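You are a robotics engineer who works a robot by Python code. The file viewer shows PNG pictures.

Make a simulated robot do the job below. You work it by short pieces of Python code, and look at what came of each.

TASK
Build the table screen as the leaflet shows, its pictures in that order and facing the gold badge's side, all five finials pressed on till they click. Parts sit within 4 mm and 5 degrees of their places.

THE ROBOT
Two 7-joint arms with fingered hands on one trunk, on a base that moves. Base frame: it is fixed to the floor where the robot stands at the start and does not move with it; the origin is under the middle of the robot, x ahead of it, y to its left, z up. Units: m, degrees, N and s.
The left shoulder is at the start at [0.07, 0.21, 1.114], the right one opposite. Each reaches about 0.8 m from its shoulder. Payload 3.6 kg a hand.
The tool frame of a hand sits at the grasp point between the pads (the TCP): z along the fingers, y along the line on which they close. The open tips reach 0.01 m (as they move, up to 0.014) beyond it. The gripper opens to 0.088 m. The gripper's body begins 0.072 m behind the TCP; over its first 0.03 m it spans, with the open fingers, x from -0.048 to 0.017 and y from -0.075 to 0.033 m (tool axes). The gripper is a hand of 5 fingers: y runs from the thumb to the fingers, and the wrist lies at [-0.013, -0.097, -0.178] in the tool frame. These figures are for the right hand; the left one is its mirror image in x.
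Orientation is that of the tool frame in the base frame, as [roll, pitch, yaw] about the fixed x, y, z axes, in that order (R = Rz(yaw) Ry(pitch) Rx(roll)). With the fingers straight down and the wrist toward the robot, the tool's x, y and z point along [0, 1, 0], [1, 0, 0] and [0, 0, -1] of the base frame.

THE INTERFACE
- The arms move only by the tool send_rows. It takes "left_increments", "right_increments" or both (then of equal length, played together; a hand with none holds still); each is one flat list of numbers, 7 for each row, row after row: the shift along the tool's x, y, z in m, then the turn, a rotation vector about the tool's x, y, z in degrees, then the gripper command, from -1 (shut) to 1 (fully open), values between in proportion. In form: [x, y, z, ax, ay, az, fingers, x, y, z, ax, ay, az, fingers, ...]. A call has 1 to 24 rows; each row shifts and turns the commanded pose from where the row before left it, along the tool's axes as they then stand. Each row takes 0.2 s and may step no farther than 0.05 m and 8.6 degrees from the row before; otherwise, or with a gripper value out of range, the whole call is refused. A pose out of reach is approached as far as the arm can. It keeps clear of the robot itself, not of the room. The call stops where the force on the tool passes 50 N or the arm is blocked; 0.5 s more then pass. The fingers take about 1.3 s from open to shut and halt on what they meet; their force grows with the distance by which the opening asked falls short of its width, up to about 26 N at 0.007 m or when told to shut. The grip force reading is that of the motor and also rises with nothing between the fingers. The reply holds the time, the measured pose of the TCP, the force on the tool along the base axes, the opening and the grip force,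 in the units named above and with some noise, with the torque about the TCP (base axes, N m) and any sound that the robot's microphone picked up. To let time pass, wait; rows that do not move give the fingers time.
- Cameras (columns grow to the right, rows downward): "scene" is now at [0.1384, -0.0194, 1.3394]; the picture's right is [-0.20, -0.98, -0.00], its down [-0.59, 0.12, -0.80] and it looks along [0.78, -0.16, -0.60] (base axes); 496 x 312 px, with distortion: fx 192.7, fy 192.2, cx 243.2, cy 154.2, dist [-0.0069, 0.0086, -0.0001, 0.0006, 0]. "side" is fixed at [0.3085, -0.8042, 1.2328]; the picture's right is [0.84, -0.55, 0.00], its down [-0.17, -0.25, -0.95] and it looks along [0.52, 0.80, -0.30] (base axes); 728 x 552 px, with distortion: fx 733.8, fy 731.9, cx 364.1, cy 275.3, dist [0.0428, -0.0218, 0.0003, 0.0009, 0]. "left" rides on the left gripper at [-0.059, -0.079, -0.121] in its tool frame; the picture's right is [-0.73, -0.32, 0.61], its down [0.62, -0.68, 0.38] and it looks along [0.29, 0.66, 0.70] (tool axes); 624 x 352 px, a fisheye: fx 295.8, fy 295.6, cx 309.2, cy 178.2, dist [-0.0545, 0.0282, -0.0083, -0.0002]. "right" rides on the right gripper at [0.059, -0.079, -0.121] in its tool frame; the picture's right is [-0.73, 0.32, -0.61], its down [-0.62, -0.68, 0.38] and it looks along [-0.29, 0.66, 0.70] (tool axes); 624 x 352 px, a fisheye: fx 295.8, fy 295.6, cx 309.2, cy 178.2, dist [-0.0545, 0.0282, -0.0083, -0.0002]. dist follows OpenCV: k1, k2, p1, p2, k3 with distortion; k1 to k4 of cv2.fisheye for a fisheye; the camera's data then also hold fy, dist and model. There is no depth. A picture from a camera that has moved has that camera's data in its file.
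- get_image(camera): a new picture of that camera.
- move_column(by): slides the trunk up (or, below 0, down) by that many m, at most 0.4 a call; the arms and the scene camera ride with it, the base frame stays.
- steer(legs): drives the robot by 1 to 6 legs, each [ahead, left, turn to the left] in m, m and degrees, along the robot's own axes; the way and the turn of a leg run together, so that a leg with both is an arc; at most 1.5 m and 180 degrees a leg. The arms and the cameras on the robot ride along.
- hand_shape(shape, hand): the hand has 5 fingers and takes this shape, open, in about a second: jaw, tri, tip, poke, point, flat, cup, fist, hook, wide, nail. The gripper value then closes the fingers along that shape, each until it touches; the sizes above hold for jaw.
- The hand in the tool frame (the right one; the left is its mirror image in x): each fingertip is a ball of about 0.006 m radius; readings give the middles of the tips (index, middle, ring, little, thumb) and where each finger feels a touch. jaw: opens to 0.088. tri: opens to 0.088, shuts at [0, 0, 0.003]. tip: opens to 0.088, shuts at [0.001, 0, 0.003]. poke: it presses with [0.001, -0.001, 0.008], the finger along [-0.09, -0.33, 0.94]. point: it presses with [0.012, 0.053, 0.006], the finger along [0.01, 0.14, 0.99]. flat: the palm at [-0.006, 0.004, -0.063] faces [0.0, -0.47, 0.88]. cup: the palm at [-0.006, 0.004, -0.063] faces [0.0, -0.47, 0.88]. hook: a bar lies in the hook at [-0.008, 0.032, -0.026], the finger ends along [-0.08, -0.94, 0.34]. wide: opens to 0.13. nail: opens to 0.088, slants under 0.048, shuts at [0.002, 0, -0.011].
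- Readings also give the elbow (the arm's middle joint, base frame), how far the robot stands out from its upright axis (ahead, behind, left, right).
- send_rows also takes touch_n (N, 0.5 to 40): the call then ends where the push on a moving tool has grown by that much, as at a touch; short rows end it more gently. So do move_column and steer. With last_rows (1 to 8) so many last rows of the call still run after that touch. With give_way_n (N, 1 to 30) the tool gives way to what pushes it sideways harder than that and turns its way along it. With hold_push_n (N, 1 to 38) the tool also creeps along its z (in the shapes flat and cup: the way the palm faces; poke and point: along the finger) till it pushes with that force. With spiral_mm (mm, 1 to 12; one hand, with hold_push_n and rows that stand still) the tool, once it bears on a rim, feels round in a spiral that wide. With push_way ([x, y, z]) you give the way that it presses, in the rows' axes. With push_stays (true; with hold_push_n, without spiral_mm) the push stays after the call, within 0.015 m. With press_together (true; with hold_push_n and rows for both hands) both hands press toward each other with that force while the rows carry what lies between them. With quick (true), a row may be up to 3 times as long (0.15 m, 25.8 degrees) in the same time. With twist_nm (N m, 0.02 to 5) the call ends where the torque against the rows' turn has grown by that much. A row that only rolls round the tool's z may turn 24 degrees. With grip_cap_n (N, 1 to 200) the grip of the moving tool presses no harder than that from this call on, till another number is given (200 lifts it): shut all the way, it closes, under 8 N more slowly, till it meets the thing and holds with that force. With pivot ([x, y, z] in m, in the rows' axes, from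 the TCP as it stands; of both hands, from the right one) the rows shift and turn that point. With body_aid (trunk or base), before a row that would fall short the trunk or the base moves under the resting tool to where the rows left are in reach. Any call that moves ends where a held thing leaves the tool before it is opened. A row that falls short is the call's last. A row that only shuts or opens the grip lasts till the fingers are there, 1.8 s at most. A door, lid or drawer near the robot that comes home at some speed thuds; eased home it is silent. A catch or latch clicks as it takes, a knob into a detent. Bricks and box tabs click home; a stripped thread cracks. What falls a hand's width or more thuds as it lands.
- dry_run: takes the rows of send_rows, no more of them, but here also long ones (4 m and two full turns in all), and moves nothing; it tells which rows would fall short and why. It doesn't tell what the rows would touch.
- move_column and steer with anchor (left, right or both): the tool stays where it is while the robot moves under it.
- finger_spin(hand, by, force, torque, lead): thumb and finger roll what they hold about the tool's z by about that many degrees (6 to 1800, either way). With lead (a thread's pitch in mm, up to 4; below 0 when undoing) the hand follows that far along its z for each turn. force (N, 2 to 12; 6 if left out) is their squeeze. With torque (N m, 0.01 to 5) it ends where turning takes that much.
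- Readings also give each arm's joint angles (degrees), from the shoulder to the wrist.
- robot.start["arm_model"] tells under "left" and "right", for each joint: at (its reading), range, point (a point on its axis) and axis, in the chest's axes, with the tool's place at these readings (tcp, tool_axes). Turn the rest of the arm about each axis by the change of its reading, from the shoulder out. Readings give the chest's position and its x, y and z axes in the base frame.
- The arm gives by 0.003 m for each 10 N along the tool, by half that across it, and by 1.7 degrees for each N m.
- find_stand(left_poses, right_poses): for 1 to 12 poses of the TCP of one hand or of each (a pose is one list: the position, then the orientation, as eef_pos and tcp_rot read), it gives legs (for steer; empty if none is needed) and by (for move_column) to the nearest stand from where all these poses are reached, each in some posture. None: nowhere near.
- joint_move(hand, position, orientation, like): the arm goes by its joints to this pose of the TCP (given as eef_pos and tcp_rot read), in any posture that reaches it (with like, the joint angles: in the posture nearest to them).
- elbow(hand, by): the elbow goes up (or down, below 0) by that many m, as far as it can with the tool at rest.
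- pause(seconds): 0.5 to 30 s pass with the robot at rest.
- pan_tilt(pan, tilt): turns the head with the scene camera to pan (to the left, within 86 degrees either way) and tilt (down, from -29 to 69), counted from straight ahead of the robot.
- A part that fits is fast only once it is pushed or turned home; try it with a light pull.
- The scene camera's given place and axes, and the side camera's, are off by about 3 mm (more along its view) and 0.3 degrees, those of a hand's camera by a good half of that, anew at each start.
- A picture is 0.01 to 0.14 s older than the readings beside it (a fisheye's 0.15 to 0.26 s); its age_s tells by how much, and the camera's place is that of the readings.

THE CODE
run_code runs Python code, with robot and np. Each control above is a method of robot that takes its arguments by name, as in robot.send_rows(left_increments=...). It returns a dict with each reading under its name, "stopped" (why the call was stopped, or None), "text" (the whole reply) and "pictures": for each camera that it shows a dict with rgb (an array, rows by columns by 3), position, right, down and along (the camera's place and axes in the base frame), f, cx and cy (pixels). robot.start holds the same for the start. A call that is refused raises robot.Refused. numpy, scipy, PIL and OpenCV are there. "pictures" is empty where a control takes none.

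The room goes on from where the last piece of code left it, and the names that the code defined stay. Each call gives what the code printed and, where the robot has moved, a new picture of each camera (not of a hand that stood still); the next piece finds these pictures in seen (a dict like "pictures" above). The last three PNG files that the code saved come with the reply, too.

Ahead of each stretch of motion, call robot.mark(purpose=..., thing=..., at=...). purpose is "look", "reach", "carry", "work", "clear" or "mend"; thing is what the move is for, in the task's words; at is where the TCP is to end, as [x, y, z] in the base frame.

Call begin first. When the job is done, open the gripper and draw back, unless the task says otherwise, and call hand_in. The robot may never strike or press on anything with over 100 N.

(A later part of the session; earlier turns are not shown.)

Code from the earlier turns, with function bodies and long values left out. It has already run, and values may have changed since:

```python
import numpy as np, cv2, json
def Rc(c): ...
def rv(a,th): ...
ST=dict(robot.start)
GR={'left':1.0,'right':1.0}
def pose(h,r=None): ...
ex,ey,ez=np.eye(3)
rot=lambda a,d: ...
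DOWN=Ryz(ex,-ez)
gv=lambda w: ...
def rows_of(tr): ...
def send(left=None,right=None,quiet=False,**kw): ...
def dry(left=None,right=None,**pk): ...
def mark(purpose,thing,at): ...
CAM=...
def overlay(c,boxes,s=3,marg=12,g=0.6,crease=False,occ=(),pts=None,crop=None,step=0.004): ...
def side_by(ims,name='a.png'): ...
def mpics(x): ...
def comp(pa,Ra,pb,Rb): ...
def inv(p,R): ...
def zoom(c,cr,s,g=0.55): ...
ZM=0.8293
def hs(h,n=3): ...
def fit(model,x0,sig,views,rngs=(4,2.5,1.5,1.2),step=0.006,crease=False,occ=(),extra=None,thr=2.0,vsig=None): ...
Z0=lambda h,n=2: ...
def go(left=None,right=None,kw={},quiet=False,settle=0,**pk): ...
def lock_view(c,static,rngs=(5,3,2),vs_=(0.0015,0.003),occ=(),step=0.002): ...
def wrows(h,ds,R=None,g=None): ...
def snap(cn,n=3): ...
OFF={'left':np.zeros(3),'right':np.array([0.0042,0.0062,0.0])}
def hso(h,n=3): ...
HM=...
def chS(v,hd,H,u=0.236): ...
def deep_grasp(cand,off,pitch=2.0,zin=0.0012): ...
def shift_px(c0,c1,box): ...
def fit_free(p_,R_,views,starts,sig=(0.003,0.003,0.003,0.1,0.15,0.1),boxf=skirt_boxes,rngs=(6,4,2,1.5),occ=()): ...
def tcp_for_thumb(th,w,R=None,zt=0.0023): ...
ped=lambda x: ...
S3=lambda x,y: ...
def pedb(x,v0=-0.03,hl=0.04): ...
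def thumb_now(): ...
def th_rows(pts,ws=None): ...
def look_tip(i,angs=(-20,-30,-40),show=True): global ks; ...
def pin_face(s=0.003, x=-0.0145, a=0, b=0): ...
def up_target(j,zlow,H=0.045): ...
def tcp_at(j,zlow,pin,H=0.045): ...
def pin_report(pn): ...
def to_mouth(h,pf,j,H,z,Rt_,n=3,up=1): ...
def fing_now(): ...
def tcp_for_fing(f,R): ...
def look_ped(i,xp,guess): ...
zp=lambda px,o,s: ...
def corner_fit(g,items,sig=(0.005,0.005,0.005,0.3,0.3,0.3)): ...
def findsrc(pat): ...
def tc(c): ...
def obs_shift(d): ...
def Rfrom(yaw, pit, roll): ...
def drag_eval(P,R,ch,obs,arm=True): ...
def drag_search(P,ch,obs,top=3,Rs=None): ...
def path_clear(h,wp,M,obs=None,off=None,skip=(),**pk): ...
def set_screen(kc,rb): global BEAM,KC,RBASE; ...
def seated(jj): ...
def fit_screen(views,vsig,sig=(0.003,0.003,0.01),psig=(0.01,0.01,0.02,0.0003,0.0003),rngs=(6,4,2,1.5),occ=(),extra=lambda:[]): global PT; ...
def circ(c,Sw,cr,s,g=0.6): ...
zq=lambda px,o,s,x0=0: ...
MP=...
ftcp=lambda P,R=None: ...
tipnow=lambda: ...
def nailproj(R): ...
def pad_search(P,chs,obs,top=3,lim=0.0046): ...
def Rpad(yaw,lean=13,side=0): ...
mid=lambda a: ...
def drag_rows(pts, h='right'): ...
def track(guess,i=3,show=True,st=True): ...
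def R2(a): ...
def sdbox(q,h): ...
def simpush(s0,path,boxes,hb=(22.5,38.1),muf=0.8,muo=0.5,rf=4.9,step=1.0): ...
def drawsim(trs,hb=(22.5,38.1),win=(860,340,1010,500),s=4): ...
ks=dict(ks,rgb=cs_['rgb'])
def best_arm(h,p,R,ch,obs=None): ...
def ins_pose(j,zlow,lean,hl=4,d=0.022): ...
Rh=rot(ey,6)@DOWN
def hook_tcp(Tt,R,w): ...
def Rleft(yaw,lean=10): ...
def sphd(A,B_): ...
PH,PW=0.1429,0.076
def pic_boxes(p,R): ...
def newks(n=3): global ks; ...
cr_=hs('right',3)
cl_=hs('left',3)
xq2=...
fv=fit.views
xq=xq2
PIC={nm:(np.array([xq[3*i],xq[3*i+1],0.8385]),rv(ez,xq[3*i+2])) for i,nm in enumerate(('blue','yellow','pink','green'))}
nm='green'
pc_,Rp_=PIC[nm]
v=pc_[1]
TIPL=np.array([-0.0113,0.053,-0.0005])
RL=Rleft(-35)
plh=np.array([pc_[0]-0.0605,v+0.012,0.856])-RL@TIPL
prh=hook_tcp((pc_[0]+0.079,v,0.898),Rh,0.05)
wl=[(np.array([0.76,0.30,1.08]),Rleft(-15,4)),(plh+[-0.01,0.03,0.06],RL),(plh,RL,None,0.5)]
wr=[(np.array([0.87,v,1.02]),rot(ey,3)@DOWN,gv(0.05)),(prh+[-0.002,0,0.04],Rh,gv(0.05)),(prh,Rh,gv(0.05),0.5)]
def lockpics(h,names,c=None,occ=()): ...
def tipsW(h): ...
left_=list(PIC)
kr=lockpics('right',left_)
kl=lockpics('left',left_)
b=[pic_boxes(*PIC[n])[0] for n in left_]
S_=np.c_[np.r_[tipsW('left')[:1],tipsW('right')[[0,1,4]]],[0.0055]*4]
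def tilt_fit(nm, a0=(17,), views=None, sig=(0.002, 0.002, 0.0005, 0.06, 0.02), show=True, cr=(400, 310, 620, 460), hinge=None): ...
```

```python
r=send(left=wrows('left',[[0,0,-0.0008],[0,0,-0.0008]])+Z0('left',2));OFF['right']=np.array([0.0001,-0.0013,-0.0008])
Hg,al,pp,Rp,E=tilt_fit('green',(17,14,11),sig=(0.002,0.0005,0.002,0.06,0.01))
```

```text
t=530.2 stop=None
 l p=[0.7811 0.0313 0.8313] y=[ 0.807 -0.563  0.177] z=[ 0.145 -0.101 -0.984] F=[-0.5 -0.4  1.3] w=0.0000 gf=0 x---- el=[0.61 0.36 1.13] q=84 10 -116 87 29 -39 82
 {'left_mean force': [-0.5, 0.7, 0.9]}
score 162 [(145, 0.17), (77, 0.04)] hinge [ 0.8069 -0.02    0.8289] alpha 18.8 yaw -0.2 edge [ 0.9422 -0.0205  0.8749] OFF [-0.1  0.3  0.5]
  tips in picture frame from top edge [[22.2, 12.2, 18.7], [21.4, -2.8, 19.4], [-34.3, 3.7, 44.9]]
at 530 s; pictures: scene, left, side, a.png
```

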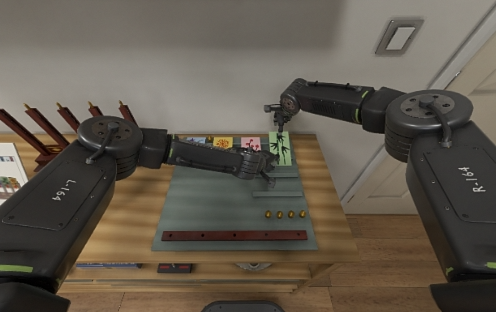

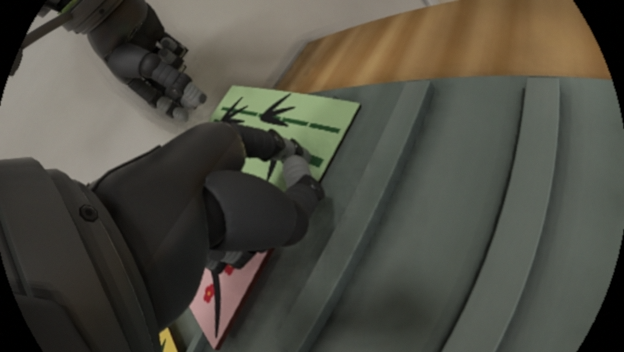

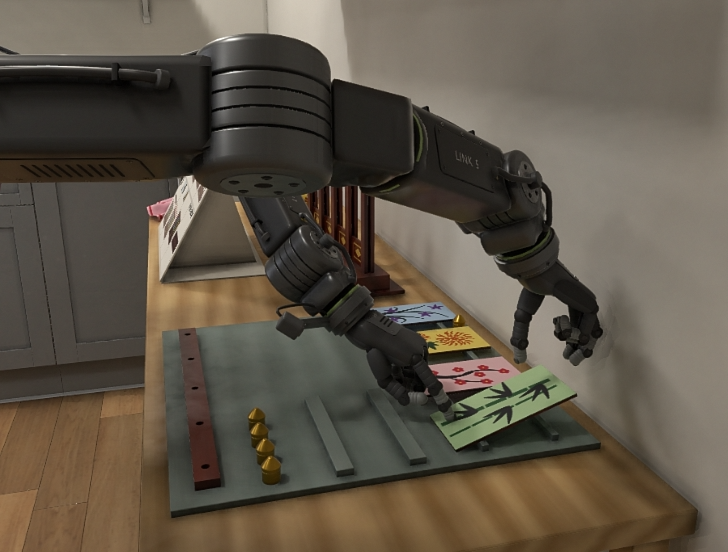

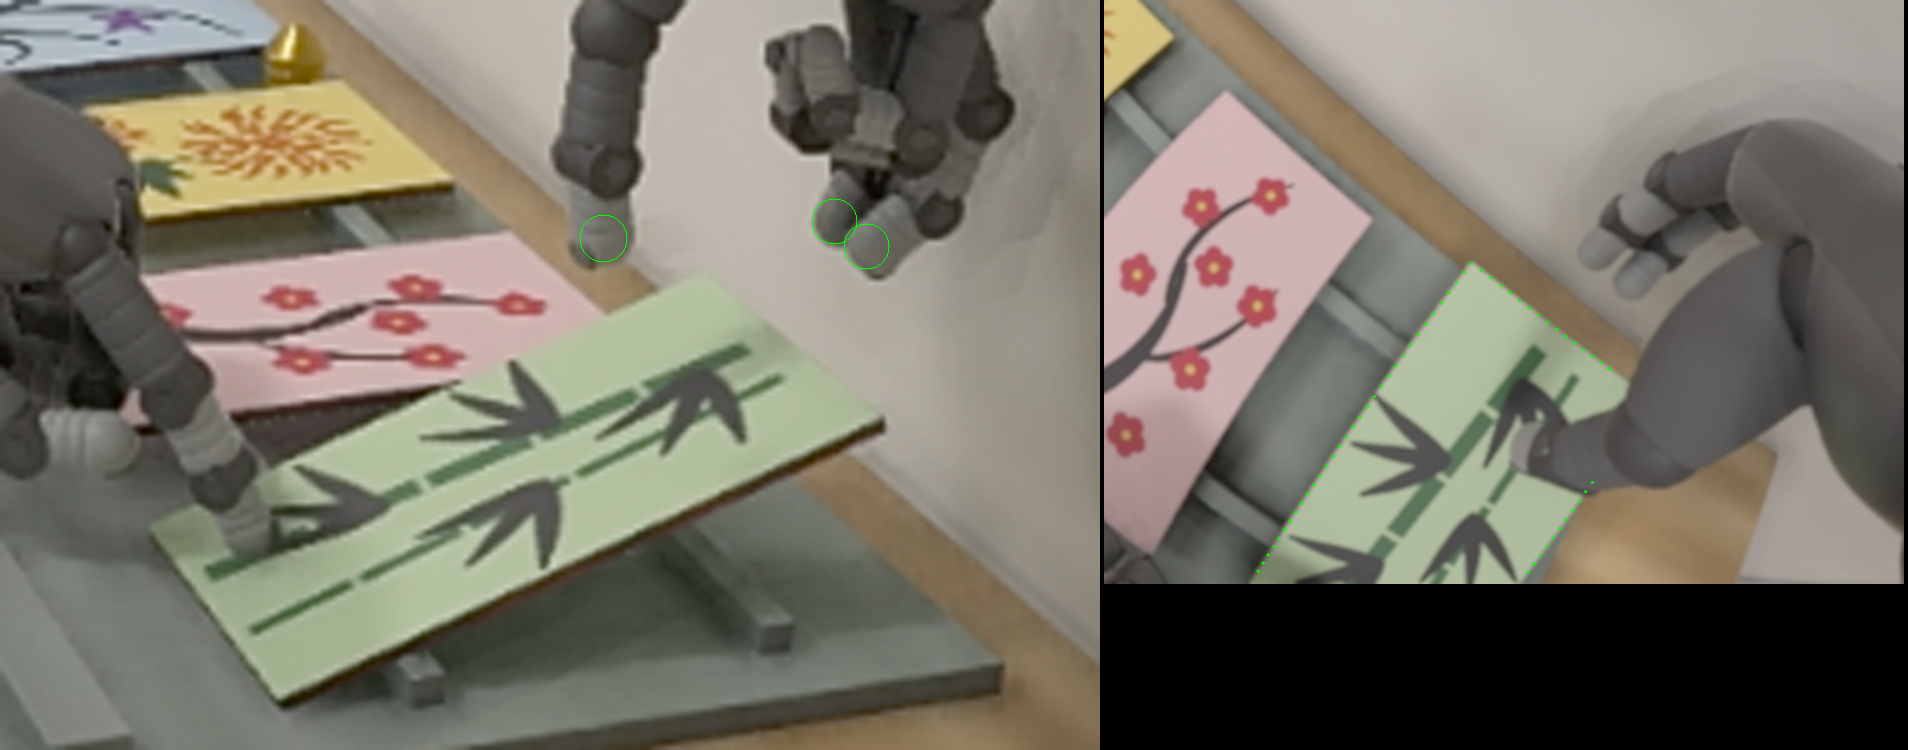

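```python
def fingT(): tw=tipsW('right');return (tw[0]+tw[1])/2
OFF['right']=np.array([0.0,-0.0005,0.0]);T0=fingT();vv=E[1]
pts=[np.array([E[0]+0.012,vv,E[2]+0.004]),np.array([E[0]+0.009,vv,E[2]-0.007]),np.array([E[0]+0.002,vv,E[2]-0.0115]),np.array([E[0]-0.004,vv,E[2]-0.0125])]
mark('reach','green picture',pose('right')[0]+pts[-1]-T0)
r=send(right=wrows('right',np.diff([T0]+pts,axis=0))+Z0('right',2))
Hg,al,pp,Rp,E=tilt_fit('green',(19,),sig=(0.002,0.0005,0.001,0.06,0.01),hinge=Hg,cr=(480,330,620,440))
```

```text
t=531.7 stop=None
 r p=[ 0.9095 -0.0211  0.8672] y=[ 0.994  0.002 -0.106] z=[-0.106  0.005 -0.994] F=[ 1.3 -1.3 -0.8] w=0.0498 gf=0 x---- el=[ 0.6  -0.18  1.17] q=91 22 -118 64 77 -44 54
 {'right_mean force': [0.57, -0.27, 0.2]}
score 147 [(140, 0.24), (66, 0.04)] hinge [ 0.8062 -0.02    0.8292] alpha 18.2 yaw -0.1 edge [ 0.942  -0.0202  0.8737] OFF [-1.2  0.   0.9]
  tips in picture frame from top edge [[-5.2, 6.8, -10.7], [-7.5, -7.4, -9.7], [-63.4, -0.8, 15.3]]
at 532 s; pictures: scene, right, left, side, a.png
```

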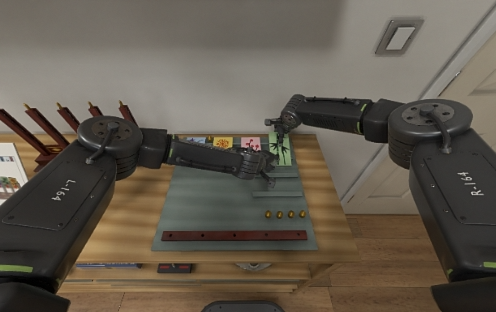

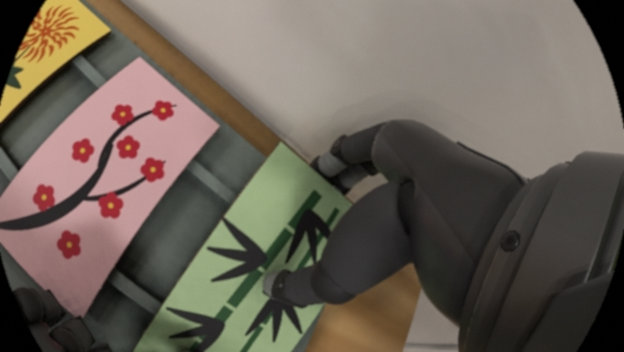

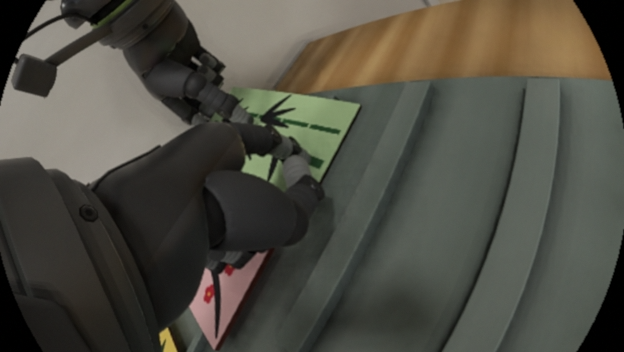

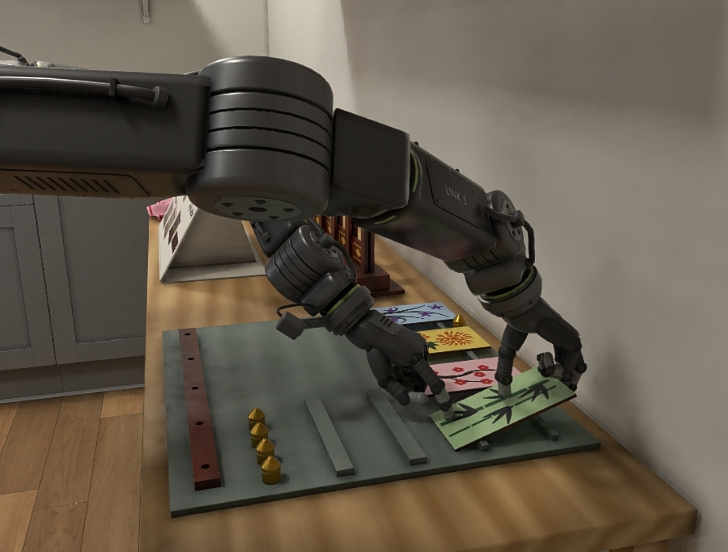

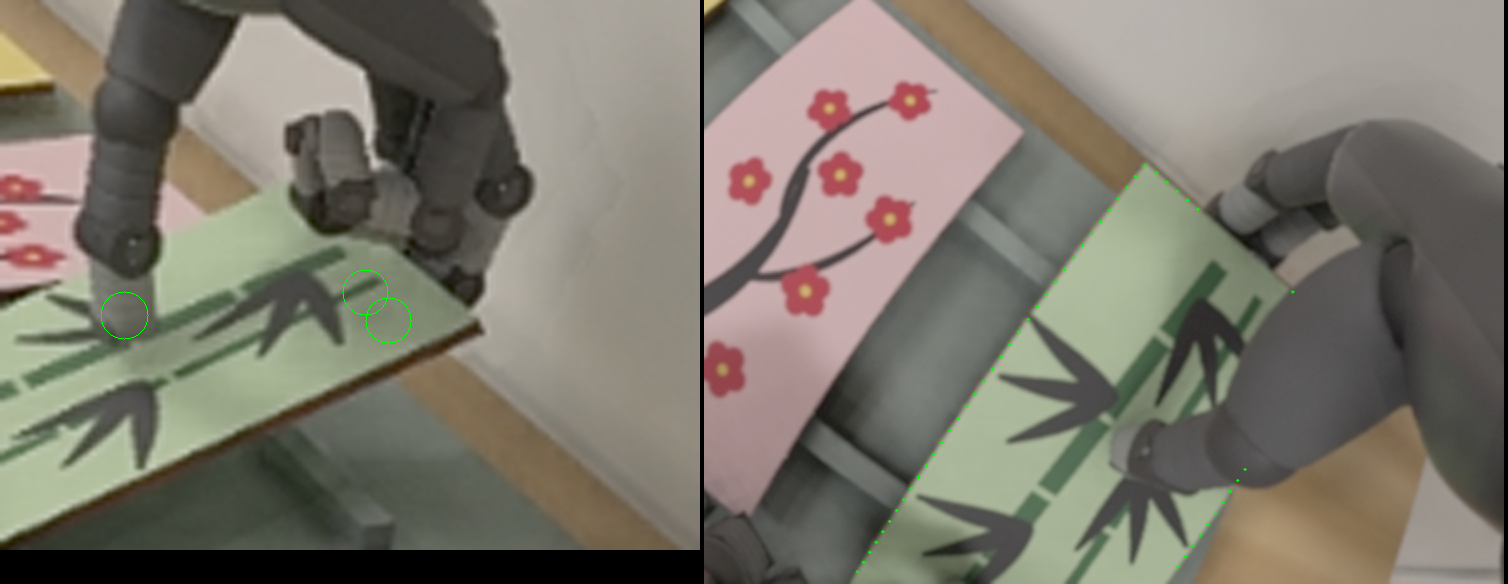

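```python
def arc_T(H,a,d,n): a=np.radians(a);return H+np.array([np.cos(a),0,np.sin(a)])*(PH-d)+np.array([np.sin(a),0,-np.cos(a)])*n
def dn_stick(a,e=(0.0029,0.0117)): a=np.radians(a);return e[0]*np.cos(a)+e[1]*np.sin(a),max(-e[0]*np.sin(a)+e[1]*np.cos(a),0.0056)
def arc_rows(H,steps):
    # steps: (alpha,d,n,lean forward,opening); the finger tips follow, whatever the opening
    p,R=pose('right');w0=ST['right_gripper_width'];f0=np.array(ST['right_fingertips'])[:2].mean(0);tr=[(p+OFF['right'],R,GR['right'])]
    for a,d,n,ln,w in steps:
        R1=rot(ey,ln)@DOWN;f=f0+[0,(w-w0)/2,0];tr.append((arc_T(H,a,d,n)-R1@f,R1,gv(w)))
    return rows_of(tr)
Hh=np.array([Hg[0],Hg[1],ZM])
rr=arc_rows(Hh,[(a,*dn_stick(a),6,0.05) for a in (18.5,19.5,21,24,29,35,41,45)])
pl,RL_=pose('left');mark('work','green picture',arc_T(Hh,45,0.01,0.006))
ll=wrows('left',[[-0.001,0.001,0.006],[-0.005,0.008,0.012],[-0.012,0.02,0.015],[-0.012,0.03,0.018],[-0.006,0.03,0.02],[0,0.025,0.02],[0,0.015,0.012],[0,0.005,0.004]])
r=send(left=ll+Z0('left',2),right=rr+Z0('right',2))
Hg,al,pp,Rp,E=tilt_fit('green',(45,42,48),sig=(0.004,0.001,0.0005,0.06,0.02),hinge=Hh,cr=(420,260,620,460))
```

```text
t=534.1 stop=None
 l p=[0.7469 0.1629 0.939 ] y=[ 0.807 -0.563  0.175] z=[ 0.144 -0.1   -0.985] F=[0.2 0.5 0.7] w=0.0000 gf=0  el=[0.56 0.5  1.22] q=103 38 -120 118 38 -40 76
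 r p=[ 0.8731 -0.0196  0.9249] y=[ 0.995  0.001 -0.103] z=[-0.103 -0.004 -0.995] F=[0.2 0.3 0.8] w=0.0502 gf=0  el=[ 0.59 -0.21  1.22] q=101 28 -120 81 75 -50 62
 {'left_mean force': [-0.15, 0.14, -0.03], 'right_mean force': [-0.21, 0.17, 0.3]}
score 45 [(105, 0.71), (48, 0.6)] hinge [ 0.8064 -0.0204  0.8292] alpha 40.2 yaw 2.0 edge [ 0.9156 -0.0166  0.9214] OFF [-0.2 -1.5  2. ]
  tips in picture frame from top edge [[-10.2, 3.3, 7.4], [-10.4, -10.6, 8.5], [-52.9, -1.8, 52.2]]
at 534 s; pictures: scene, right, left, side, a.png
```

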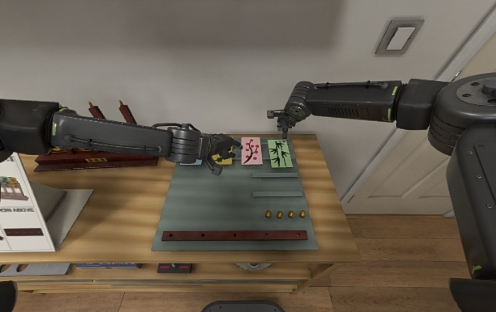

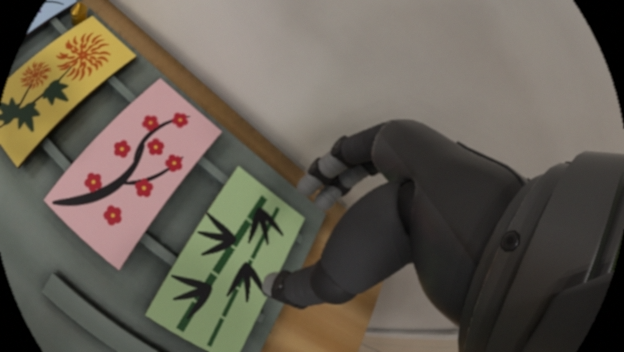

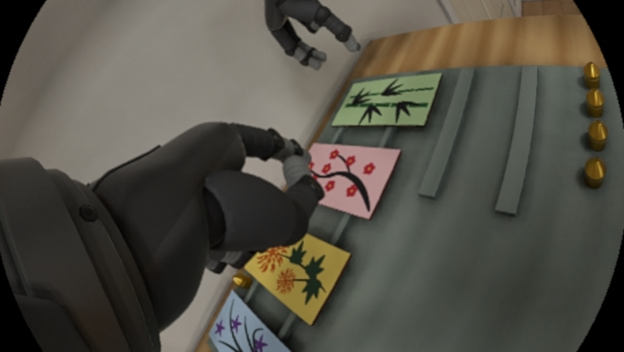

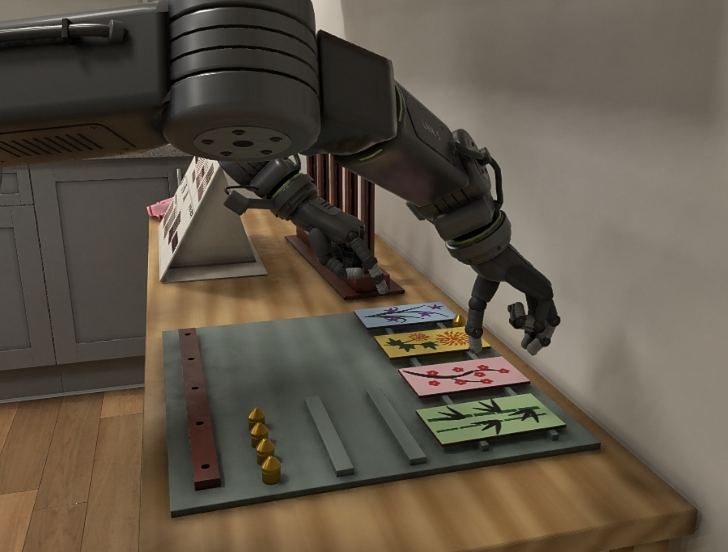

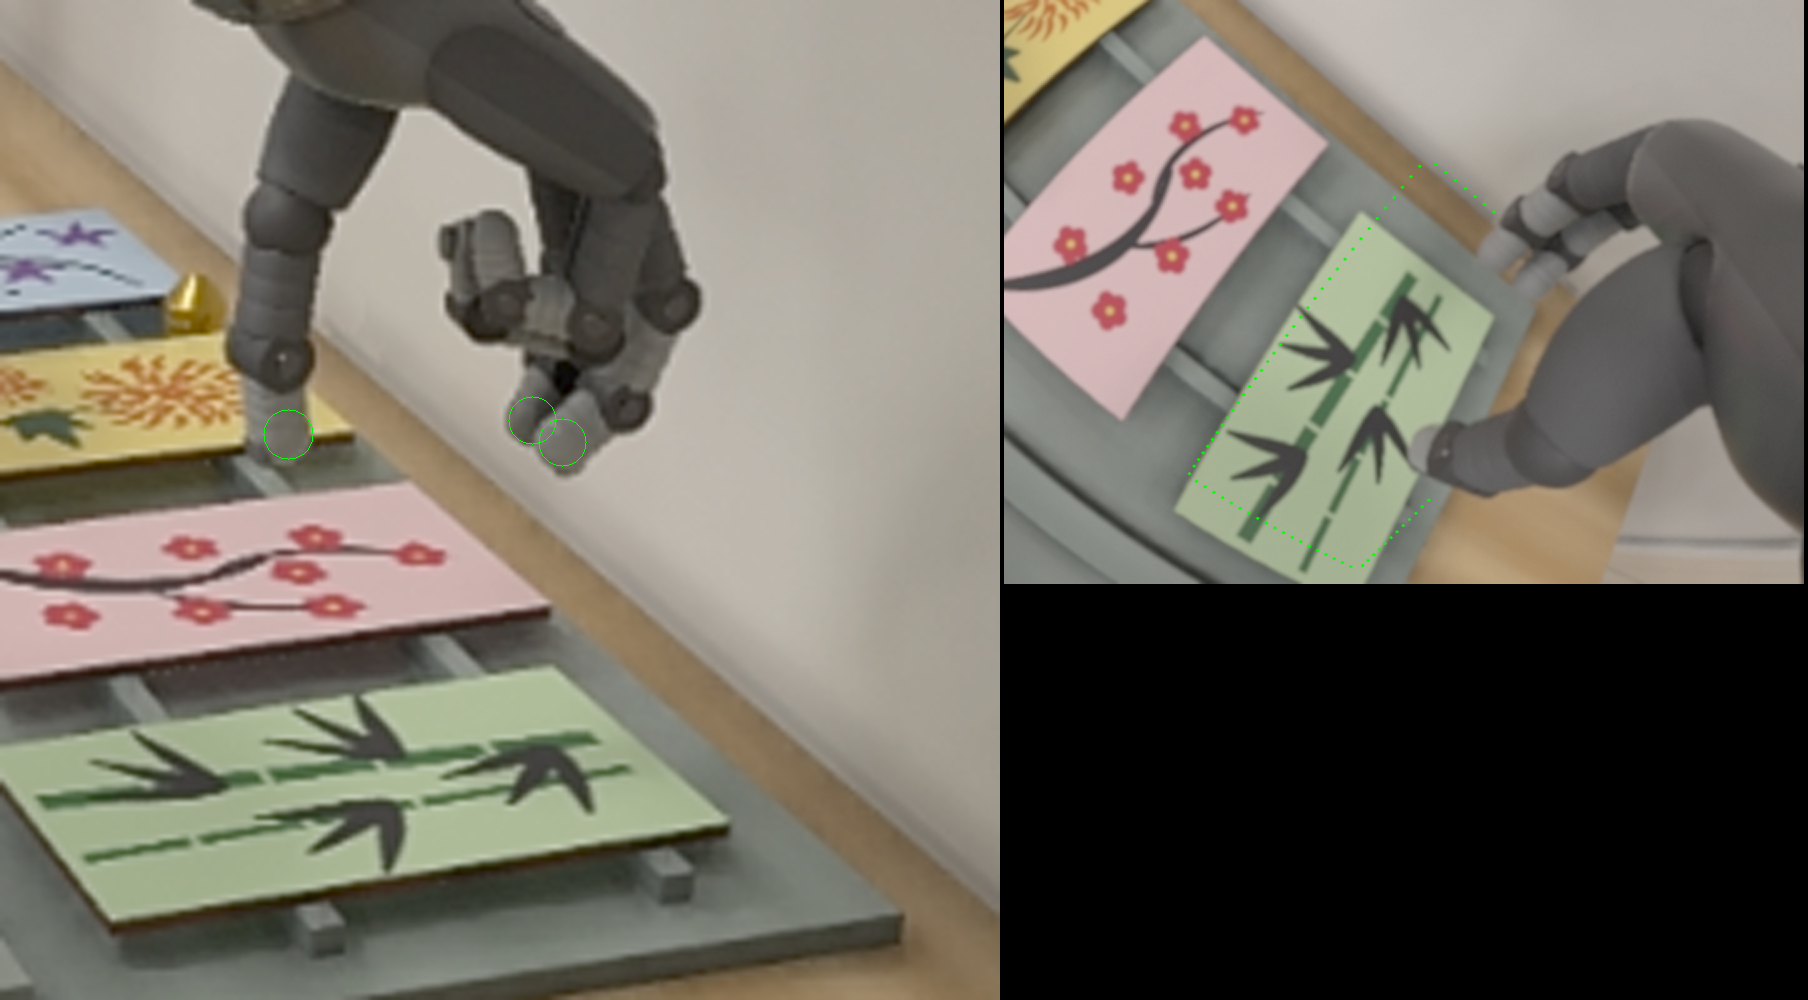

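```python
def flat_fit(nm,starts=((0,0,0),),views=None):
    g=PIC[nm];views=views or [newks(),hso('right'),hso('left')];best=None
    P_=lambda x:(g[0]+[x[0],x[1],0],rv(ez,x[2])@g[1]);st=[pic_boxes(*PIC[n])[0] for n in left_ if n!=nm]
    for s0 in starts:
        x=fit(lambda x:pic_boxes(*P_(x))+st,s0,(0.003,0.003,0.04),views,rngs=(6,4,2,1.5),step=0.004,vsig=[(0.00005,0.00003)]+[(0.003,0.002)]*(len(views)-1))
        if best is None or fit.score>best[0]:best=(fit.score,x,fit.info,fit.views)
    PIC[nm]=P_(best[1])
    for c,k in zip(views[1:],best[3][1:]):
        h=c['name'];OFF[h]=comp(k['position'],Rc(k),*inv(*CAM[h]))[0]-comp(c['raw'],Rc(c),*inv(*CAM[h]))[0]
    print('score %.0f'%best[0],best[2],PIC[nm][0],'yaw %.1f'%np.degrees(np.arctan2(PIC[nm][1][1,0],PIC[nm][1][0,0])),{h:(o*1000).round(1) for h,o in OFF.items()});return best[3]
fv=flat_fit('green',[(-0.015,0,0),(-0.011,0,0),(-0.019,0,0)])
side_by([overlay(k,pic_boxes(*PIC['green']),s=3,marg=20) for k in fv],'a.png');print(tipsW('left')[0],fingT())
side_by([zoom(newks(8),(500,290,580,370),11,0.6),zoom(hs('right',6),(280,110,420,230),7,0.55)],'b.png')
```

```text
score 633 [(434, 0.23), (284, 0.09), (296, 0.27)] [ 0.8617 -0.0185  0.8385] yaw 1.0 {'left': array([-3.2,  1.8, -0.5]), 'right': array([-0.2,  0.2,  0.6])}
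[0.7798 0.1262 0.9468] [ 0.9027 -0.019   0.9194]
at 534 s; pictures: a.png, b.png
```

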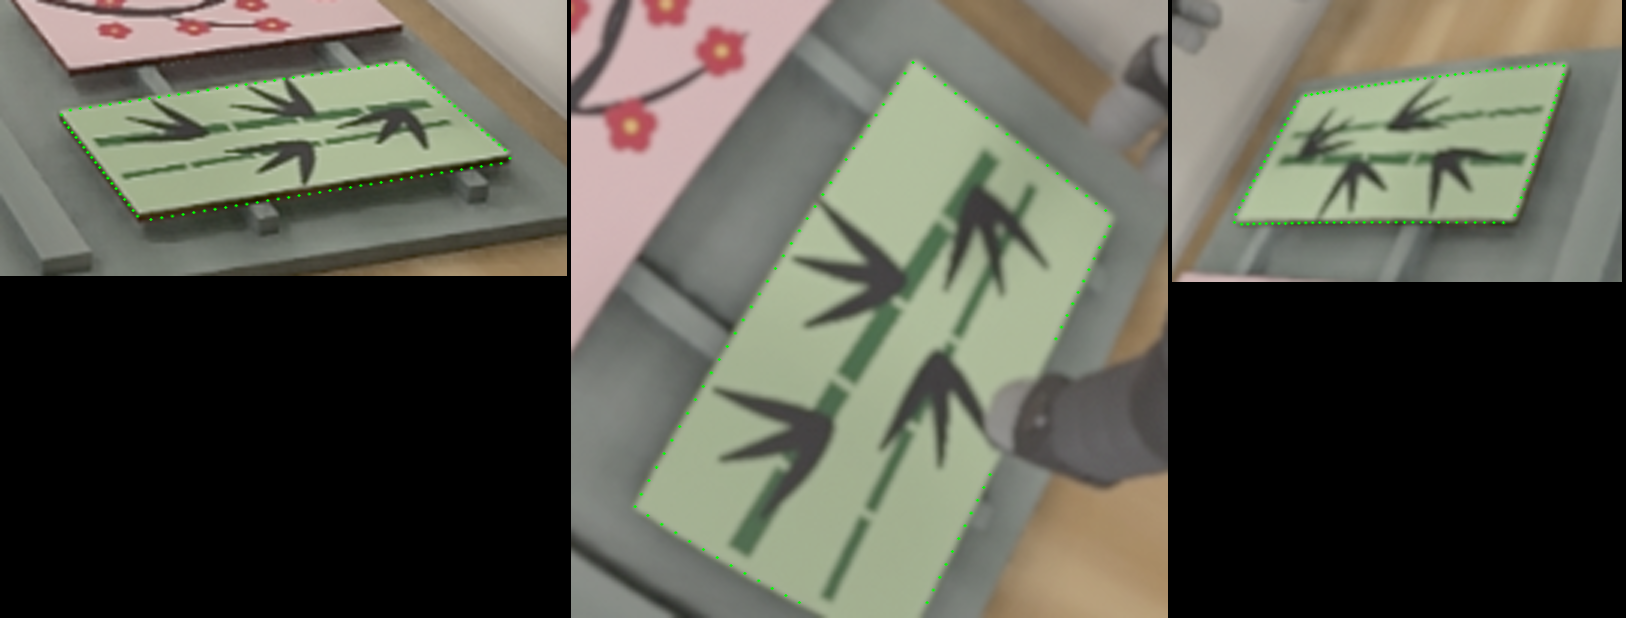

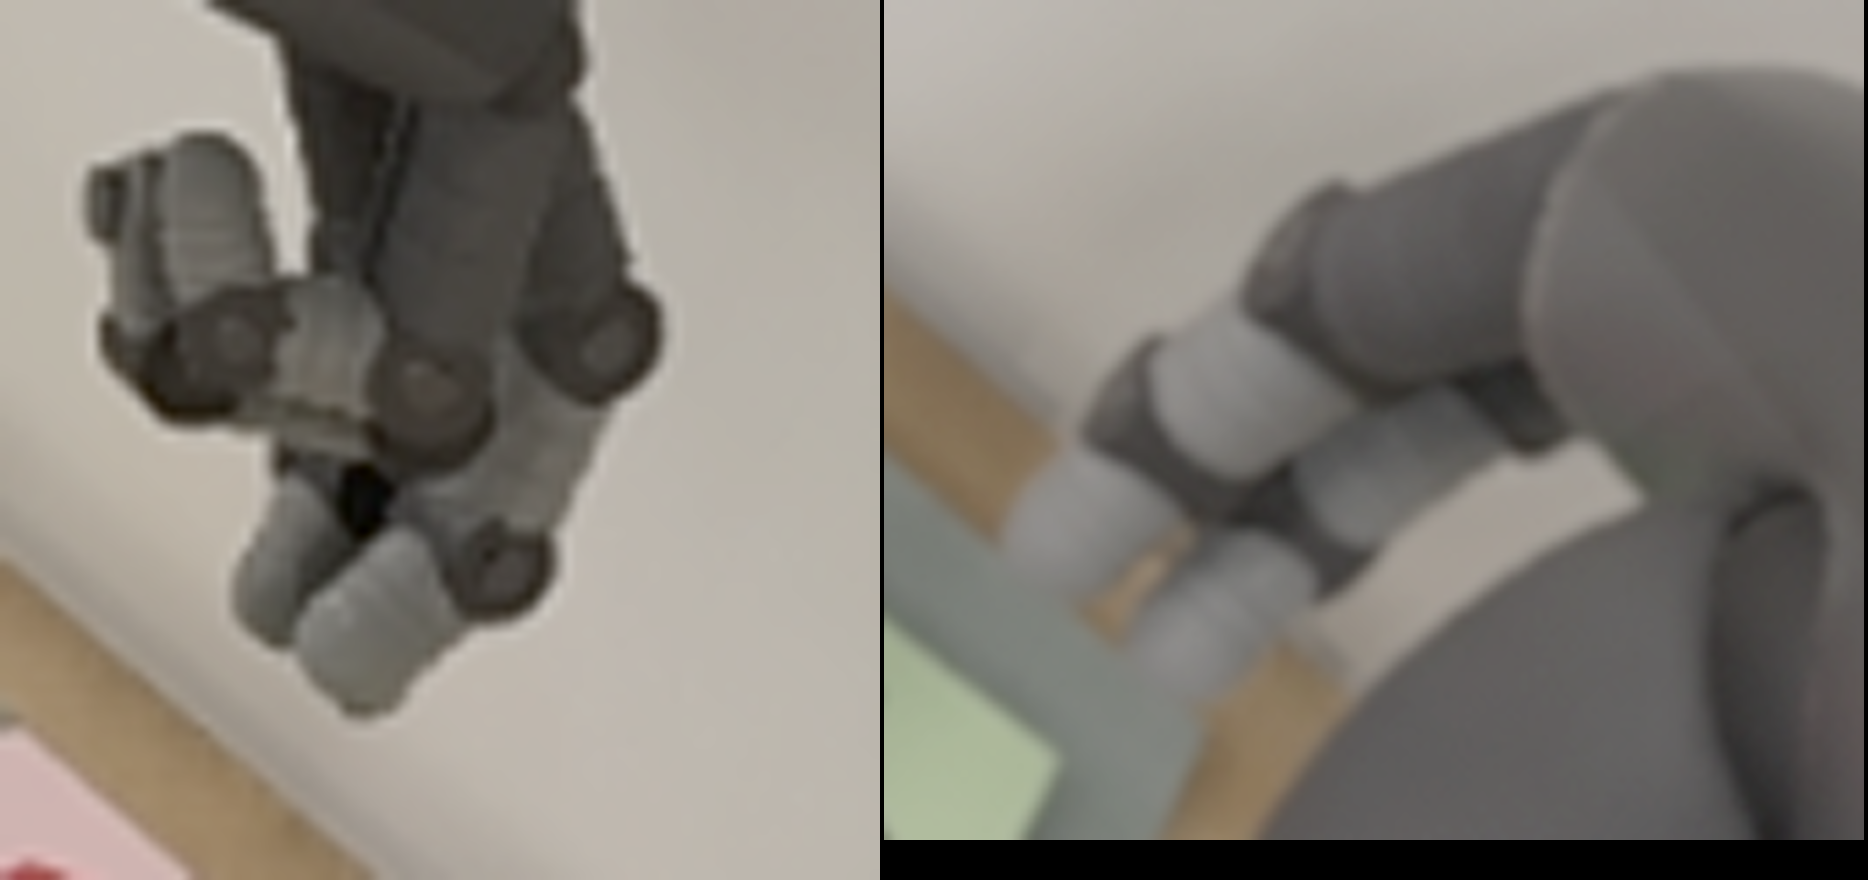

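```python
import linecache
ks=newks()
from PIL import Image
Image.fromarray(ks['rgb'].astype(np.uint8)).save('s.png')
cr_=snap('right');cl_=snap('left')
Image.fromarray(np.vstack([cr_['rgb'],cl_['rgb']]).astype(np.uint8)).save('h.png')
Image.fromarray(snap('scene')['rgb'].astype(np.uint8)).resize((992,624)).save('sc.png')
keys=sorted([k for k in linecache.cache if str(k).startswith('code')],key=lambda s:int(''.join(c for c in s if c.isdigit()) or 0))
print(keys[-5:])
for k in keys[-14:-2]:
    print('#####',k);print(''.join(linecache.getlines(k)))
```

```text
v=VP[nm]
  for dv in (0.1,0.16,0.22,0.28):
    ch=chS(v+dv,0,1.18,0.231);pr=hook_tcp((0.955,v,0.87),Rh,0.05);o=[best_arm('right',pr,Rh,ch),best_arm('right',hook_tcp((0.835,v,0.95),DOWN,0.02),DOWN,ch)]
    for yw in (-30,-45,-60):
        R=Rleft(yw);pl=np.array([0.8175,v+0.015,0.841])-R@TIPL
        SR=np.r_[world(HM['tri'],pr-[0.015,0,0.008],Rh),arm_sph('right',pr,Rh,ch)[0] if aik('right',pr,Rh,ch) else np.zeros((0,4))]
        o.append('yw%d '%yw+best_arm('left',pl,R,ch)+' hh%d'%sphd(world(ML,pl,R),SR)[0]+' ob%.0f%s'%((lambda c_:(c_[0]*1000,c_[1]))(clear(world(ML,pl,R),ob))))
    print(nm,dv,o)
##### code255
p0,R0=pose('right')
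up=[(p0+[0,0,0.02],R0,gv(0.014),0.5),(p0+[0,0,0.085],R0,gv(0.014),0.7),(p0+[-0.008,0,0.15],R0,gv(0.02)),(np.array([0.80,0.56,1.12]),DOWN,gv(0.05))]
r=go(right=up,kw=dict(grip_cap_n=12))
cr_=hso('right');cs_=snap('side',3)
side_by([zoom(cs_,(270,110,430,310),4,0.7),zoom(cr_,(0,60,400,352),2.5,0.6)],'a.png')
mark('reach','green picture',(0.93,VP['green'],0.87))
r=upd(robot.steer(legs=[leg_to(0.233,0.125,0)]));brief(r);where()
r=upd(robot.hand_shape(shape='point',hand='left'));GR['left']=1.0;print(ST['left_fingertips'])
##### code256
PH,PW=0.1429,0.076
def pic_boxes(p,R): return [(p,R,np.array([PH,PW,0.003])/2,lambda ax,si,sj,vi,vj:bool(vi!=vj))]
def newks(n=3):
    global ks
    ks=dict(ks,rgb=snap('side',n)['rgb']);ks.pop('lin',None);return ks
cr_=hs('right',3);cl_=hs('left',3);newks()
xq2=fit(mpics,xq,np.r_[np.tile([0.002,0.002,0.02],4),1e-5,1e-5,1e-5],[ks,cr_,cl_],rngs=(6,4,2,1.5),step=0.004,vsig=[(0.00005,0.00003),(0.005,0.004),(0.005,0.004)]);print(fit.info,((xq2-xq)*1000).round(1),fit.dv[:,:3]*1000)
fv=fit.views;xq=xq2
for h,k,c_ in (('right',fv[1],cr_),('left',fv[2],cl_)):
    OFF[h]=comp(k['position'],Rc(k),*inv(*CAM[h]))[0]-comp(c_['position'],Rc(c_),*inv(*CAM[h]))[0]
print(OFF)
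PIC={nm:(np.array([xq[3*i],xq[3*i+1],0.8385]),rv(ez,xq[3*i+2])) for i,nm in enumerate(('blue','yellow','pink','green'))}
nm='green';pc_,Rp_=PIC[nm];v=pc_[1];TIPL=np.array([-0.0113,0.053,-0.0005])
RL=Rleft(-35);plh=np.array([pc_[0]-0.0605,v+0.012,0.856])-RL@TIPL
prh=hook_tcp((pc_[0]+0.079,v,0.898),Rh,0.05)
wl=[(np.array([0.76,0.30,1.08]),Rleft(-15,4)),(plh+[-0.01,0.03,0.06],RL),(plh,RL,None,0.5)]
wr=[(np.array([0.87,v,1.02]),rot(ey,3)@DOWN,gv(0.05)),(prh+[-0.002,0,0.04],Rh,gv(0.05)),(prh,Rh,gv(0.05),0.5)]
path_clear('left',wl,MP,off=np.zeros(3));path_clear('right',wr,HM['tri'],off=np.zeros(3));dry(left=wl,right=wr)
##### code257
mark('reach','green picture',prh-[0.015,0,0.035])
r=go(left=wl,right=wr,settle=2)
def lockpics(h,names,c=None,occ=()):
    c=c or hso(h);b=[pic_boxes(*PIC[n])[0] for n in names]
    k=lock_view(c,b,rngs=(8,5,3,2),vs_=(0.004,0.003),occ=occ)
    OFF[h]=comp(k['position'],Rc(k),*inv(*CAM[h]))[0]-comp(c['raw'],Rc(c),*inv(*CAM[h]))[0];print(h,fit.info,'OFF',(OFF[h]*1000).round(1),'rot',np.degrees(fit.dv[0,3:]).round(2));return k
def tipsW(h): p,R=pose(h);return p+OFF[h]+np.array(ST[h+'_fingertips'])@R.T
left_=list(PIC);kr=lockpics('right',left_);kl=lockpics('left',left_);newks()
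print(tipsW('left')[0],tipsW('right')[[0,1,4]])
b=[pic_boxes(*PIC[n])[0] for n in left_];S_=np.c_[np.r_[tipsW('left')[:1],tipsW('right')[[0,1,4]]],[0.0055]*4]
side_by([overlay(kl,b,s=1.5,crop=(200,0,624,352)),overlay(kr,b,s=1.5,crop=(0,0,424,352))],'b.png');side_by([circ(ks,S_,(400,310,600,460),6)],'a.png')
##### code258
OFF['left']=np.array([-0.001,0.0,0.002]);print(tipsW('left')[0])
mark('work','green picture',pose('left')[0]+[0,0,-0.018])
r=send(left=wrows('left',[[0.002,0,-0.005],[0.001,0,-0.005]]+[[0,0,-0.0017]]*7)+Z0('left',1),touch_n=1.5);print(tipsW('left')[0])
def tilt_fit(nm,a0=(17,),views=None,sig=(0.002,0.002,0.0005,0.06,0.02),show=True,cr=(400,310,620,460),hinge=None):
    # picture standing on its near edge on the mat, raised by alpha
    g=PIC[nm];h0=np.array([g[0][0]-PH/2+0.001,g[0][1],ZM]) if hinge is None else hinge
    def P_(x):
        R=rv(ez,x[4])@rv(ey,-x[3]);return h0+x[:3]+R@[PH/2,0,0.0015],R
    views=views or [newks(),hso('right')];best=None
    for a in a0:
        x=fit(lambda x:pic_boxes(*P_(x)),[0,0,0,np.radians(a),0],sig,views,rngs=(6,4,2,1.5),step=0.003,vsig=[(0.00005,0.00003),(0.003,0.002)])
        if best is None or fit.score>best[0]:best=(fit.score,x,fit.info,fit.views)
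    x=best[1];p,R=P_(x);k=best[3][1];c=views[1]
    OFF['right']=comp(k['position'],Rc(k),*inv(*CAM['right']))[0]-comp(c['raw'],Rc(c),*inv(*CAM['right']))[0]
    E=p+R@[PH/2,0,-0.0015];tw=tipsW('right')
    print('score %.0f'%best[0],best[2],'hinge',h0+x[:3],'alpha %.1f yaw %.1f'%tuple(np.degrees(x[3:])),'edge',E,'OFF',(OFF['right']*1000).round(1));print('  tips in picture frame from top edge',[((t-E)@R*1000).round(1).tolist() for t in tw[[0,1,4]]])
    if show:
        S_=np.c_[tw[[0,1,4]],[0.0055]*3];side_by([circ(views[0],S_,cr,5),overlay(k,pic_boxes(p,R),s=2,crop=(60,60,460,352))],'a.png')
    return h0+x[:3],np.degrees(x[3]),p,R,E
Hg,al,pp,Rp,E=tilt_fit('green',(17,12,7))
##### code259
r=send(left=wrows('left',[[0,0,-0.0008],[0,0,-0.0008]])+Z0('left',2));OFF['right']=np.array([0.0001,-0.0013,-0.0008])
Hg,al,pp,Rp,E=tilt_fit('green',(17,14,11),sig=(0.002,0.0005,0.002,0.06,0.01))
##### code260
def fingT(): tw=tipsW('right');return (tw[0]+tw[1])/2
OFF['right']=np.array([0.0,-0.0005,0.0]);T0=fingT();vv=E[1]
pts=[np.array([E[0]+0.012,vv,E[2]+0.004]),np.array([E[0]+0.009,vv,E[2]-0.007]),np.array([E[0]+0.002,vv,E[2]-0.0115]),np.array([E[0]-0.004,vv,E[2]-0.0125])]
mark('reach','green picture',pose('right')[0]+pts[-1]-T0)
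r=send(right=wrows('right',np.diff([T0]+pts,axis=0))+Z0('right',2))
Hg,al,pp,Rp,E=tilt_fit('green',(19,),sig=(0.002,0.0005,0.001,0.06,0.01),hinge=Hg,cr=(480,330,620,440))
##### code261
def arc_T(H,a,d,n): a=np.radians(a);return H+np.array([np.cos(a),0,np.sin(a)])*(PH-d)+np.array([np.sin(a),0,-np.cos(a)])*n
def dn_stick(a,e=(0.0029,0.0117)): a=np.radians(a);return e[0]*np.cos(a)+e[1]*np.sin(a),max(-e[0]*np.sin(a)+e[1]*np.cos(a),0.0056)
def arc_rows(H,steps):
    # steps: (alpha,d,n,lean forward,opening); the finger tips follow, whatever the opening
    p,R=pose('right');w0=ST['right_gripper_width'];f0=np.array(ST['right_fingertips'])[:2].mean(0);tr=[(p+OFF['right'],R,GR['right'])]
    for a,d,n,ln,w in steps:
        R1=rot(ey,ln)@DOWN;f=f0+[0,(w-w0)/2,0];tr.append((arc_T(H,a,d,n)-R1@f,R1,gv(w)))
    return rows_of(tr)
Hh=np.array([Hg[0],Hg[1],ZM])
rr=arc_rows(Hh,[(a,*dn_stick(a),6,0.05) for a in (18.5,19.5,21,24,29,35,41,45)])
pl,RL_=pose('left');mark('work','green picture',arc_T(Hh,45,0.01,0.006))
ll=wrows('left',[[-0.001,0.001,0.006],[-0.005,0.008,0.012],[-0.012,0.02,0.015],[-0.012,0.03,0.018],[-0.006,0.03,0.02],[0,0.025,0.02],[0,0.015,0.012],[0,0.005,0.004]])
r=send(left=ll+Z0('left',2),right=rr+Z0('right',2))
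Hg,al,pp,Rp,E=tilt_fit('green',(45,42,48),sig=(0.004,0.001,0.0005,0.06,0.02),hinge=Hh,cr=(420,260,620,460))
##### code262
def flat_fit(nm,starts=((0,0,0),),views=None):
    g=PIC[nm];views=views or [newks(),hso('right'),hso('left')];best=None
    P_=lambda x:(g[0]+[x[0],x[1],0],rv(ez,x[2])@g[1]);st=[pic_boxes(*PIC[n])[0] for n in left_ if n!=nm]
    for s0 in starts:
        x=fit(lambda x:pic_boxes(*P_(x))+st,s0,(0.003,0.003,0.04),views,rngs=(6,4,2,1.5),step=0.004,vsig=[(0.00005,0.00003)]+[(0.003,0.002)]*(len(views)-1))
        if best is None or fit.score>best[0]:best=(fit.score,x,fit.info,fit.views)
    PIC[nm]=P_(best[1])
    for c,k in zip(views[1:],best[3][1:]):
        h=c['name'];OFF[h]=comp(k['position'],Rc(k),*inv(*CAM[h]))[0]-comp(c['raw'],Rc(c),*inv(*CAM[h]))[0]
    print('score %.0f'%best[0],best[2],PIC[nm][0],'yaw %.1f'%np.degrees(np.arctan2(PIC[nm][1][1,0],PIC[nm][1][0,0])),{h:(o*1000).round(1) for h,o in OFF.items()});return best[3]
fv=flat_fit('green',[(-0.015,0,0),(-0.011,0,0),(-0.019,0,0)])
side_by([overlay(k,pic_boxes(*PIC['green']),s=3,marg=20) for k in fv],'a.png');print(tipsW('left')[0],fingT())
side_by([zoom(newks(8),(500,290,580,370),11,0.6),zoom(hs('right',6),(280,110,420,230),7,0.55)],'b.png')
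at 534 s; pictures: s.png, h.png, sc.png
```

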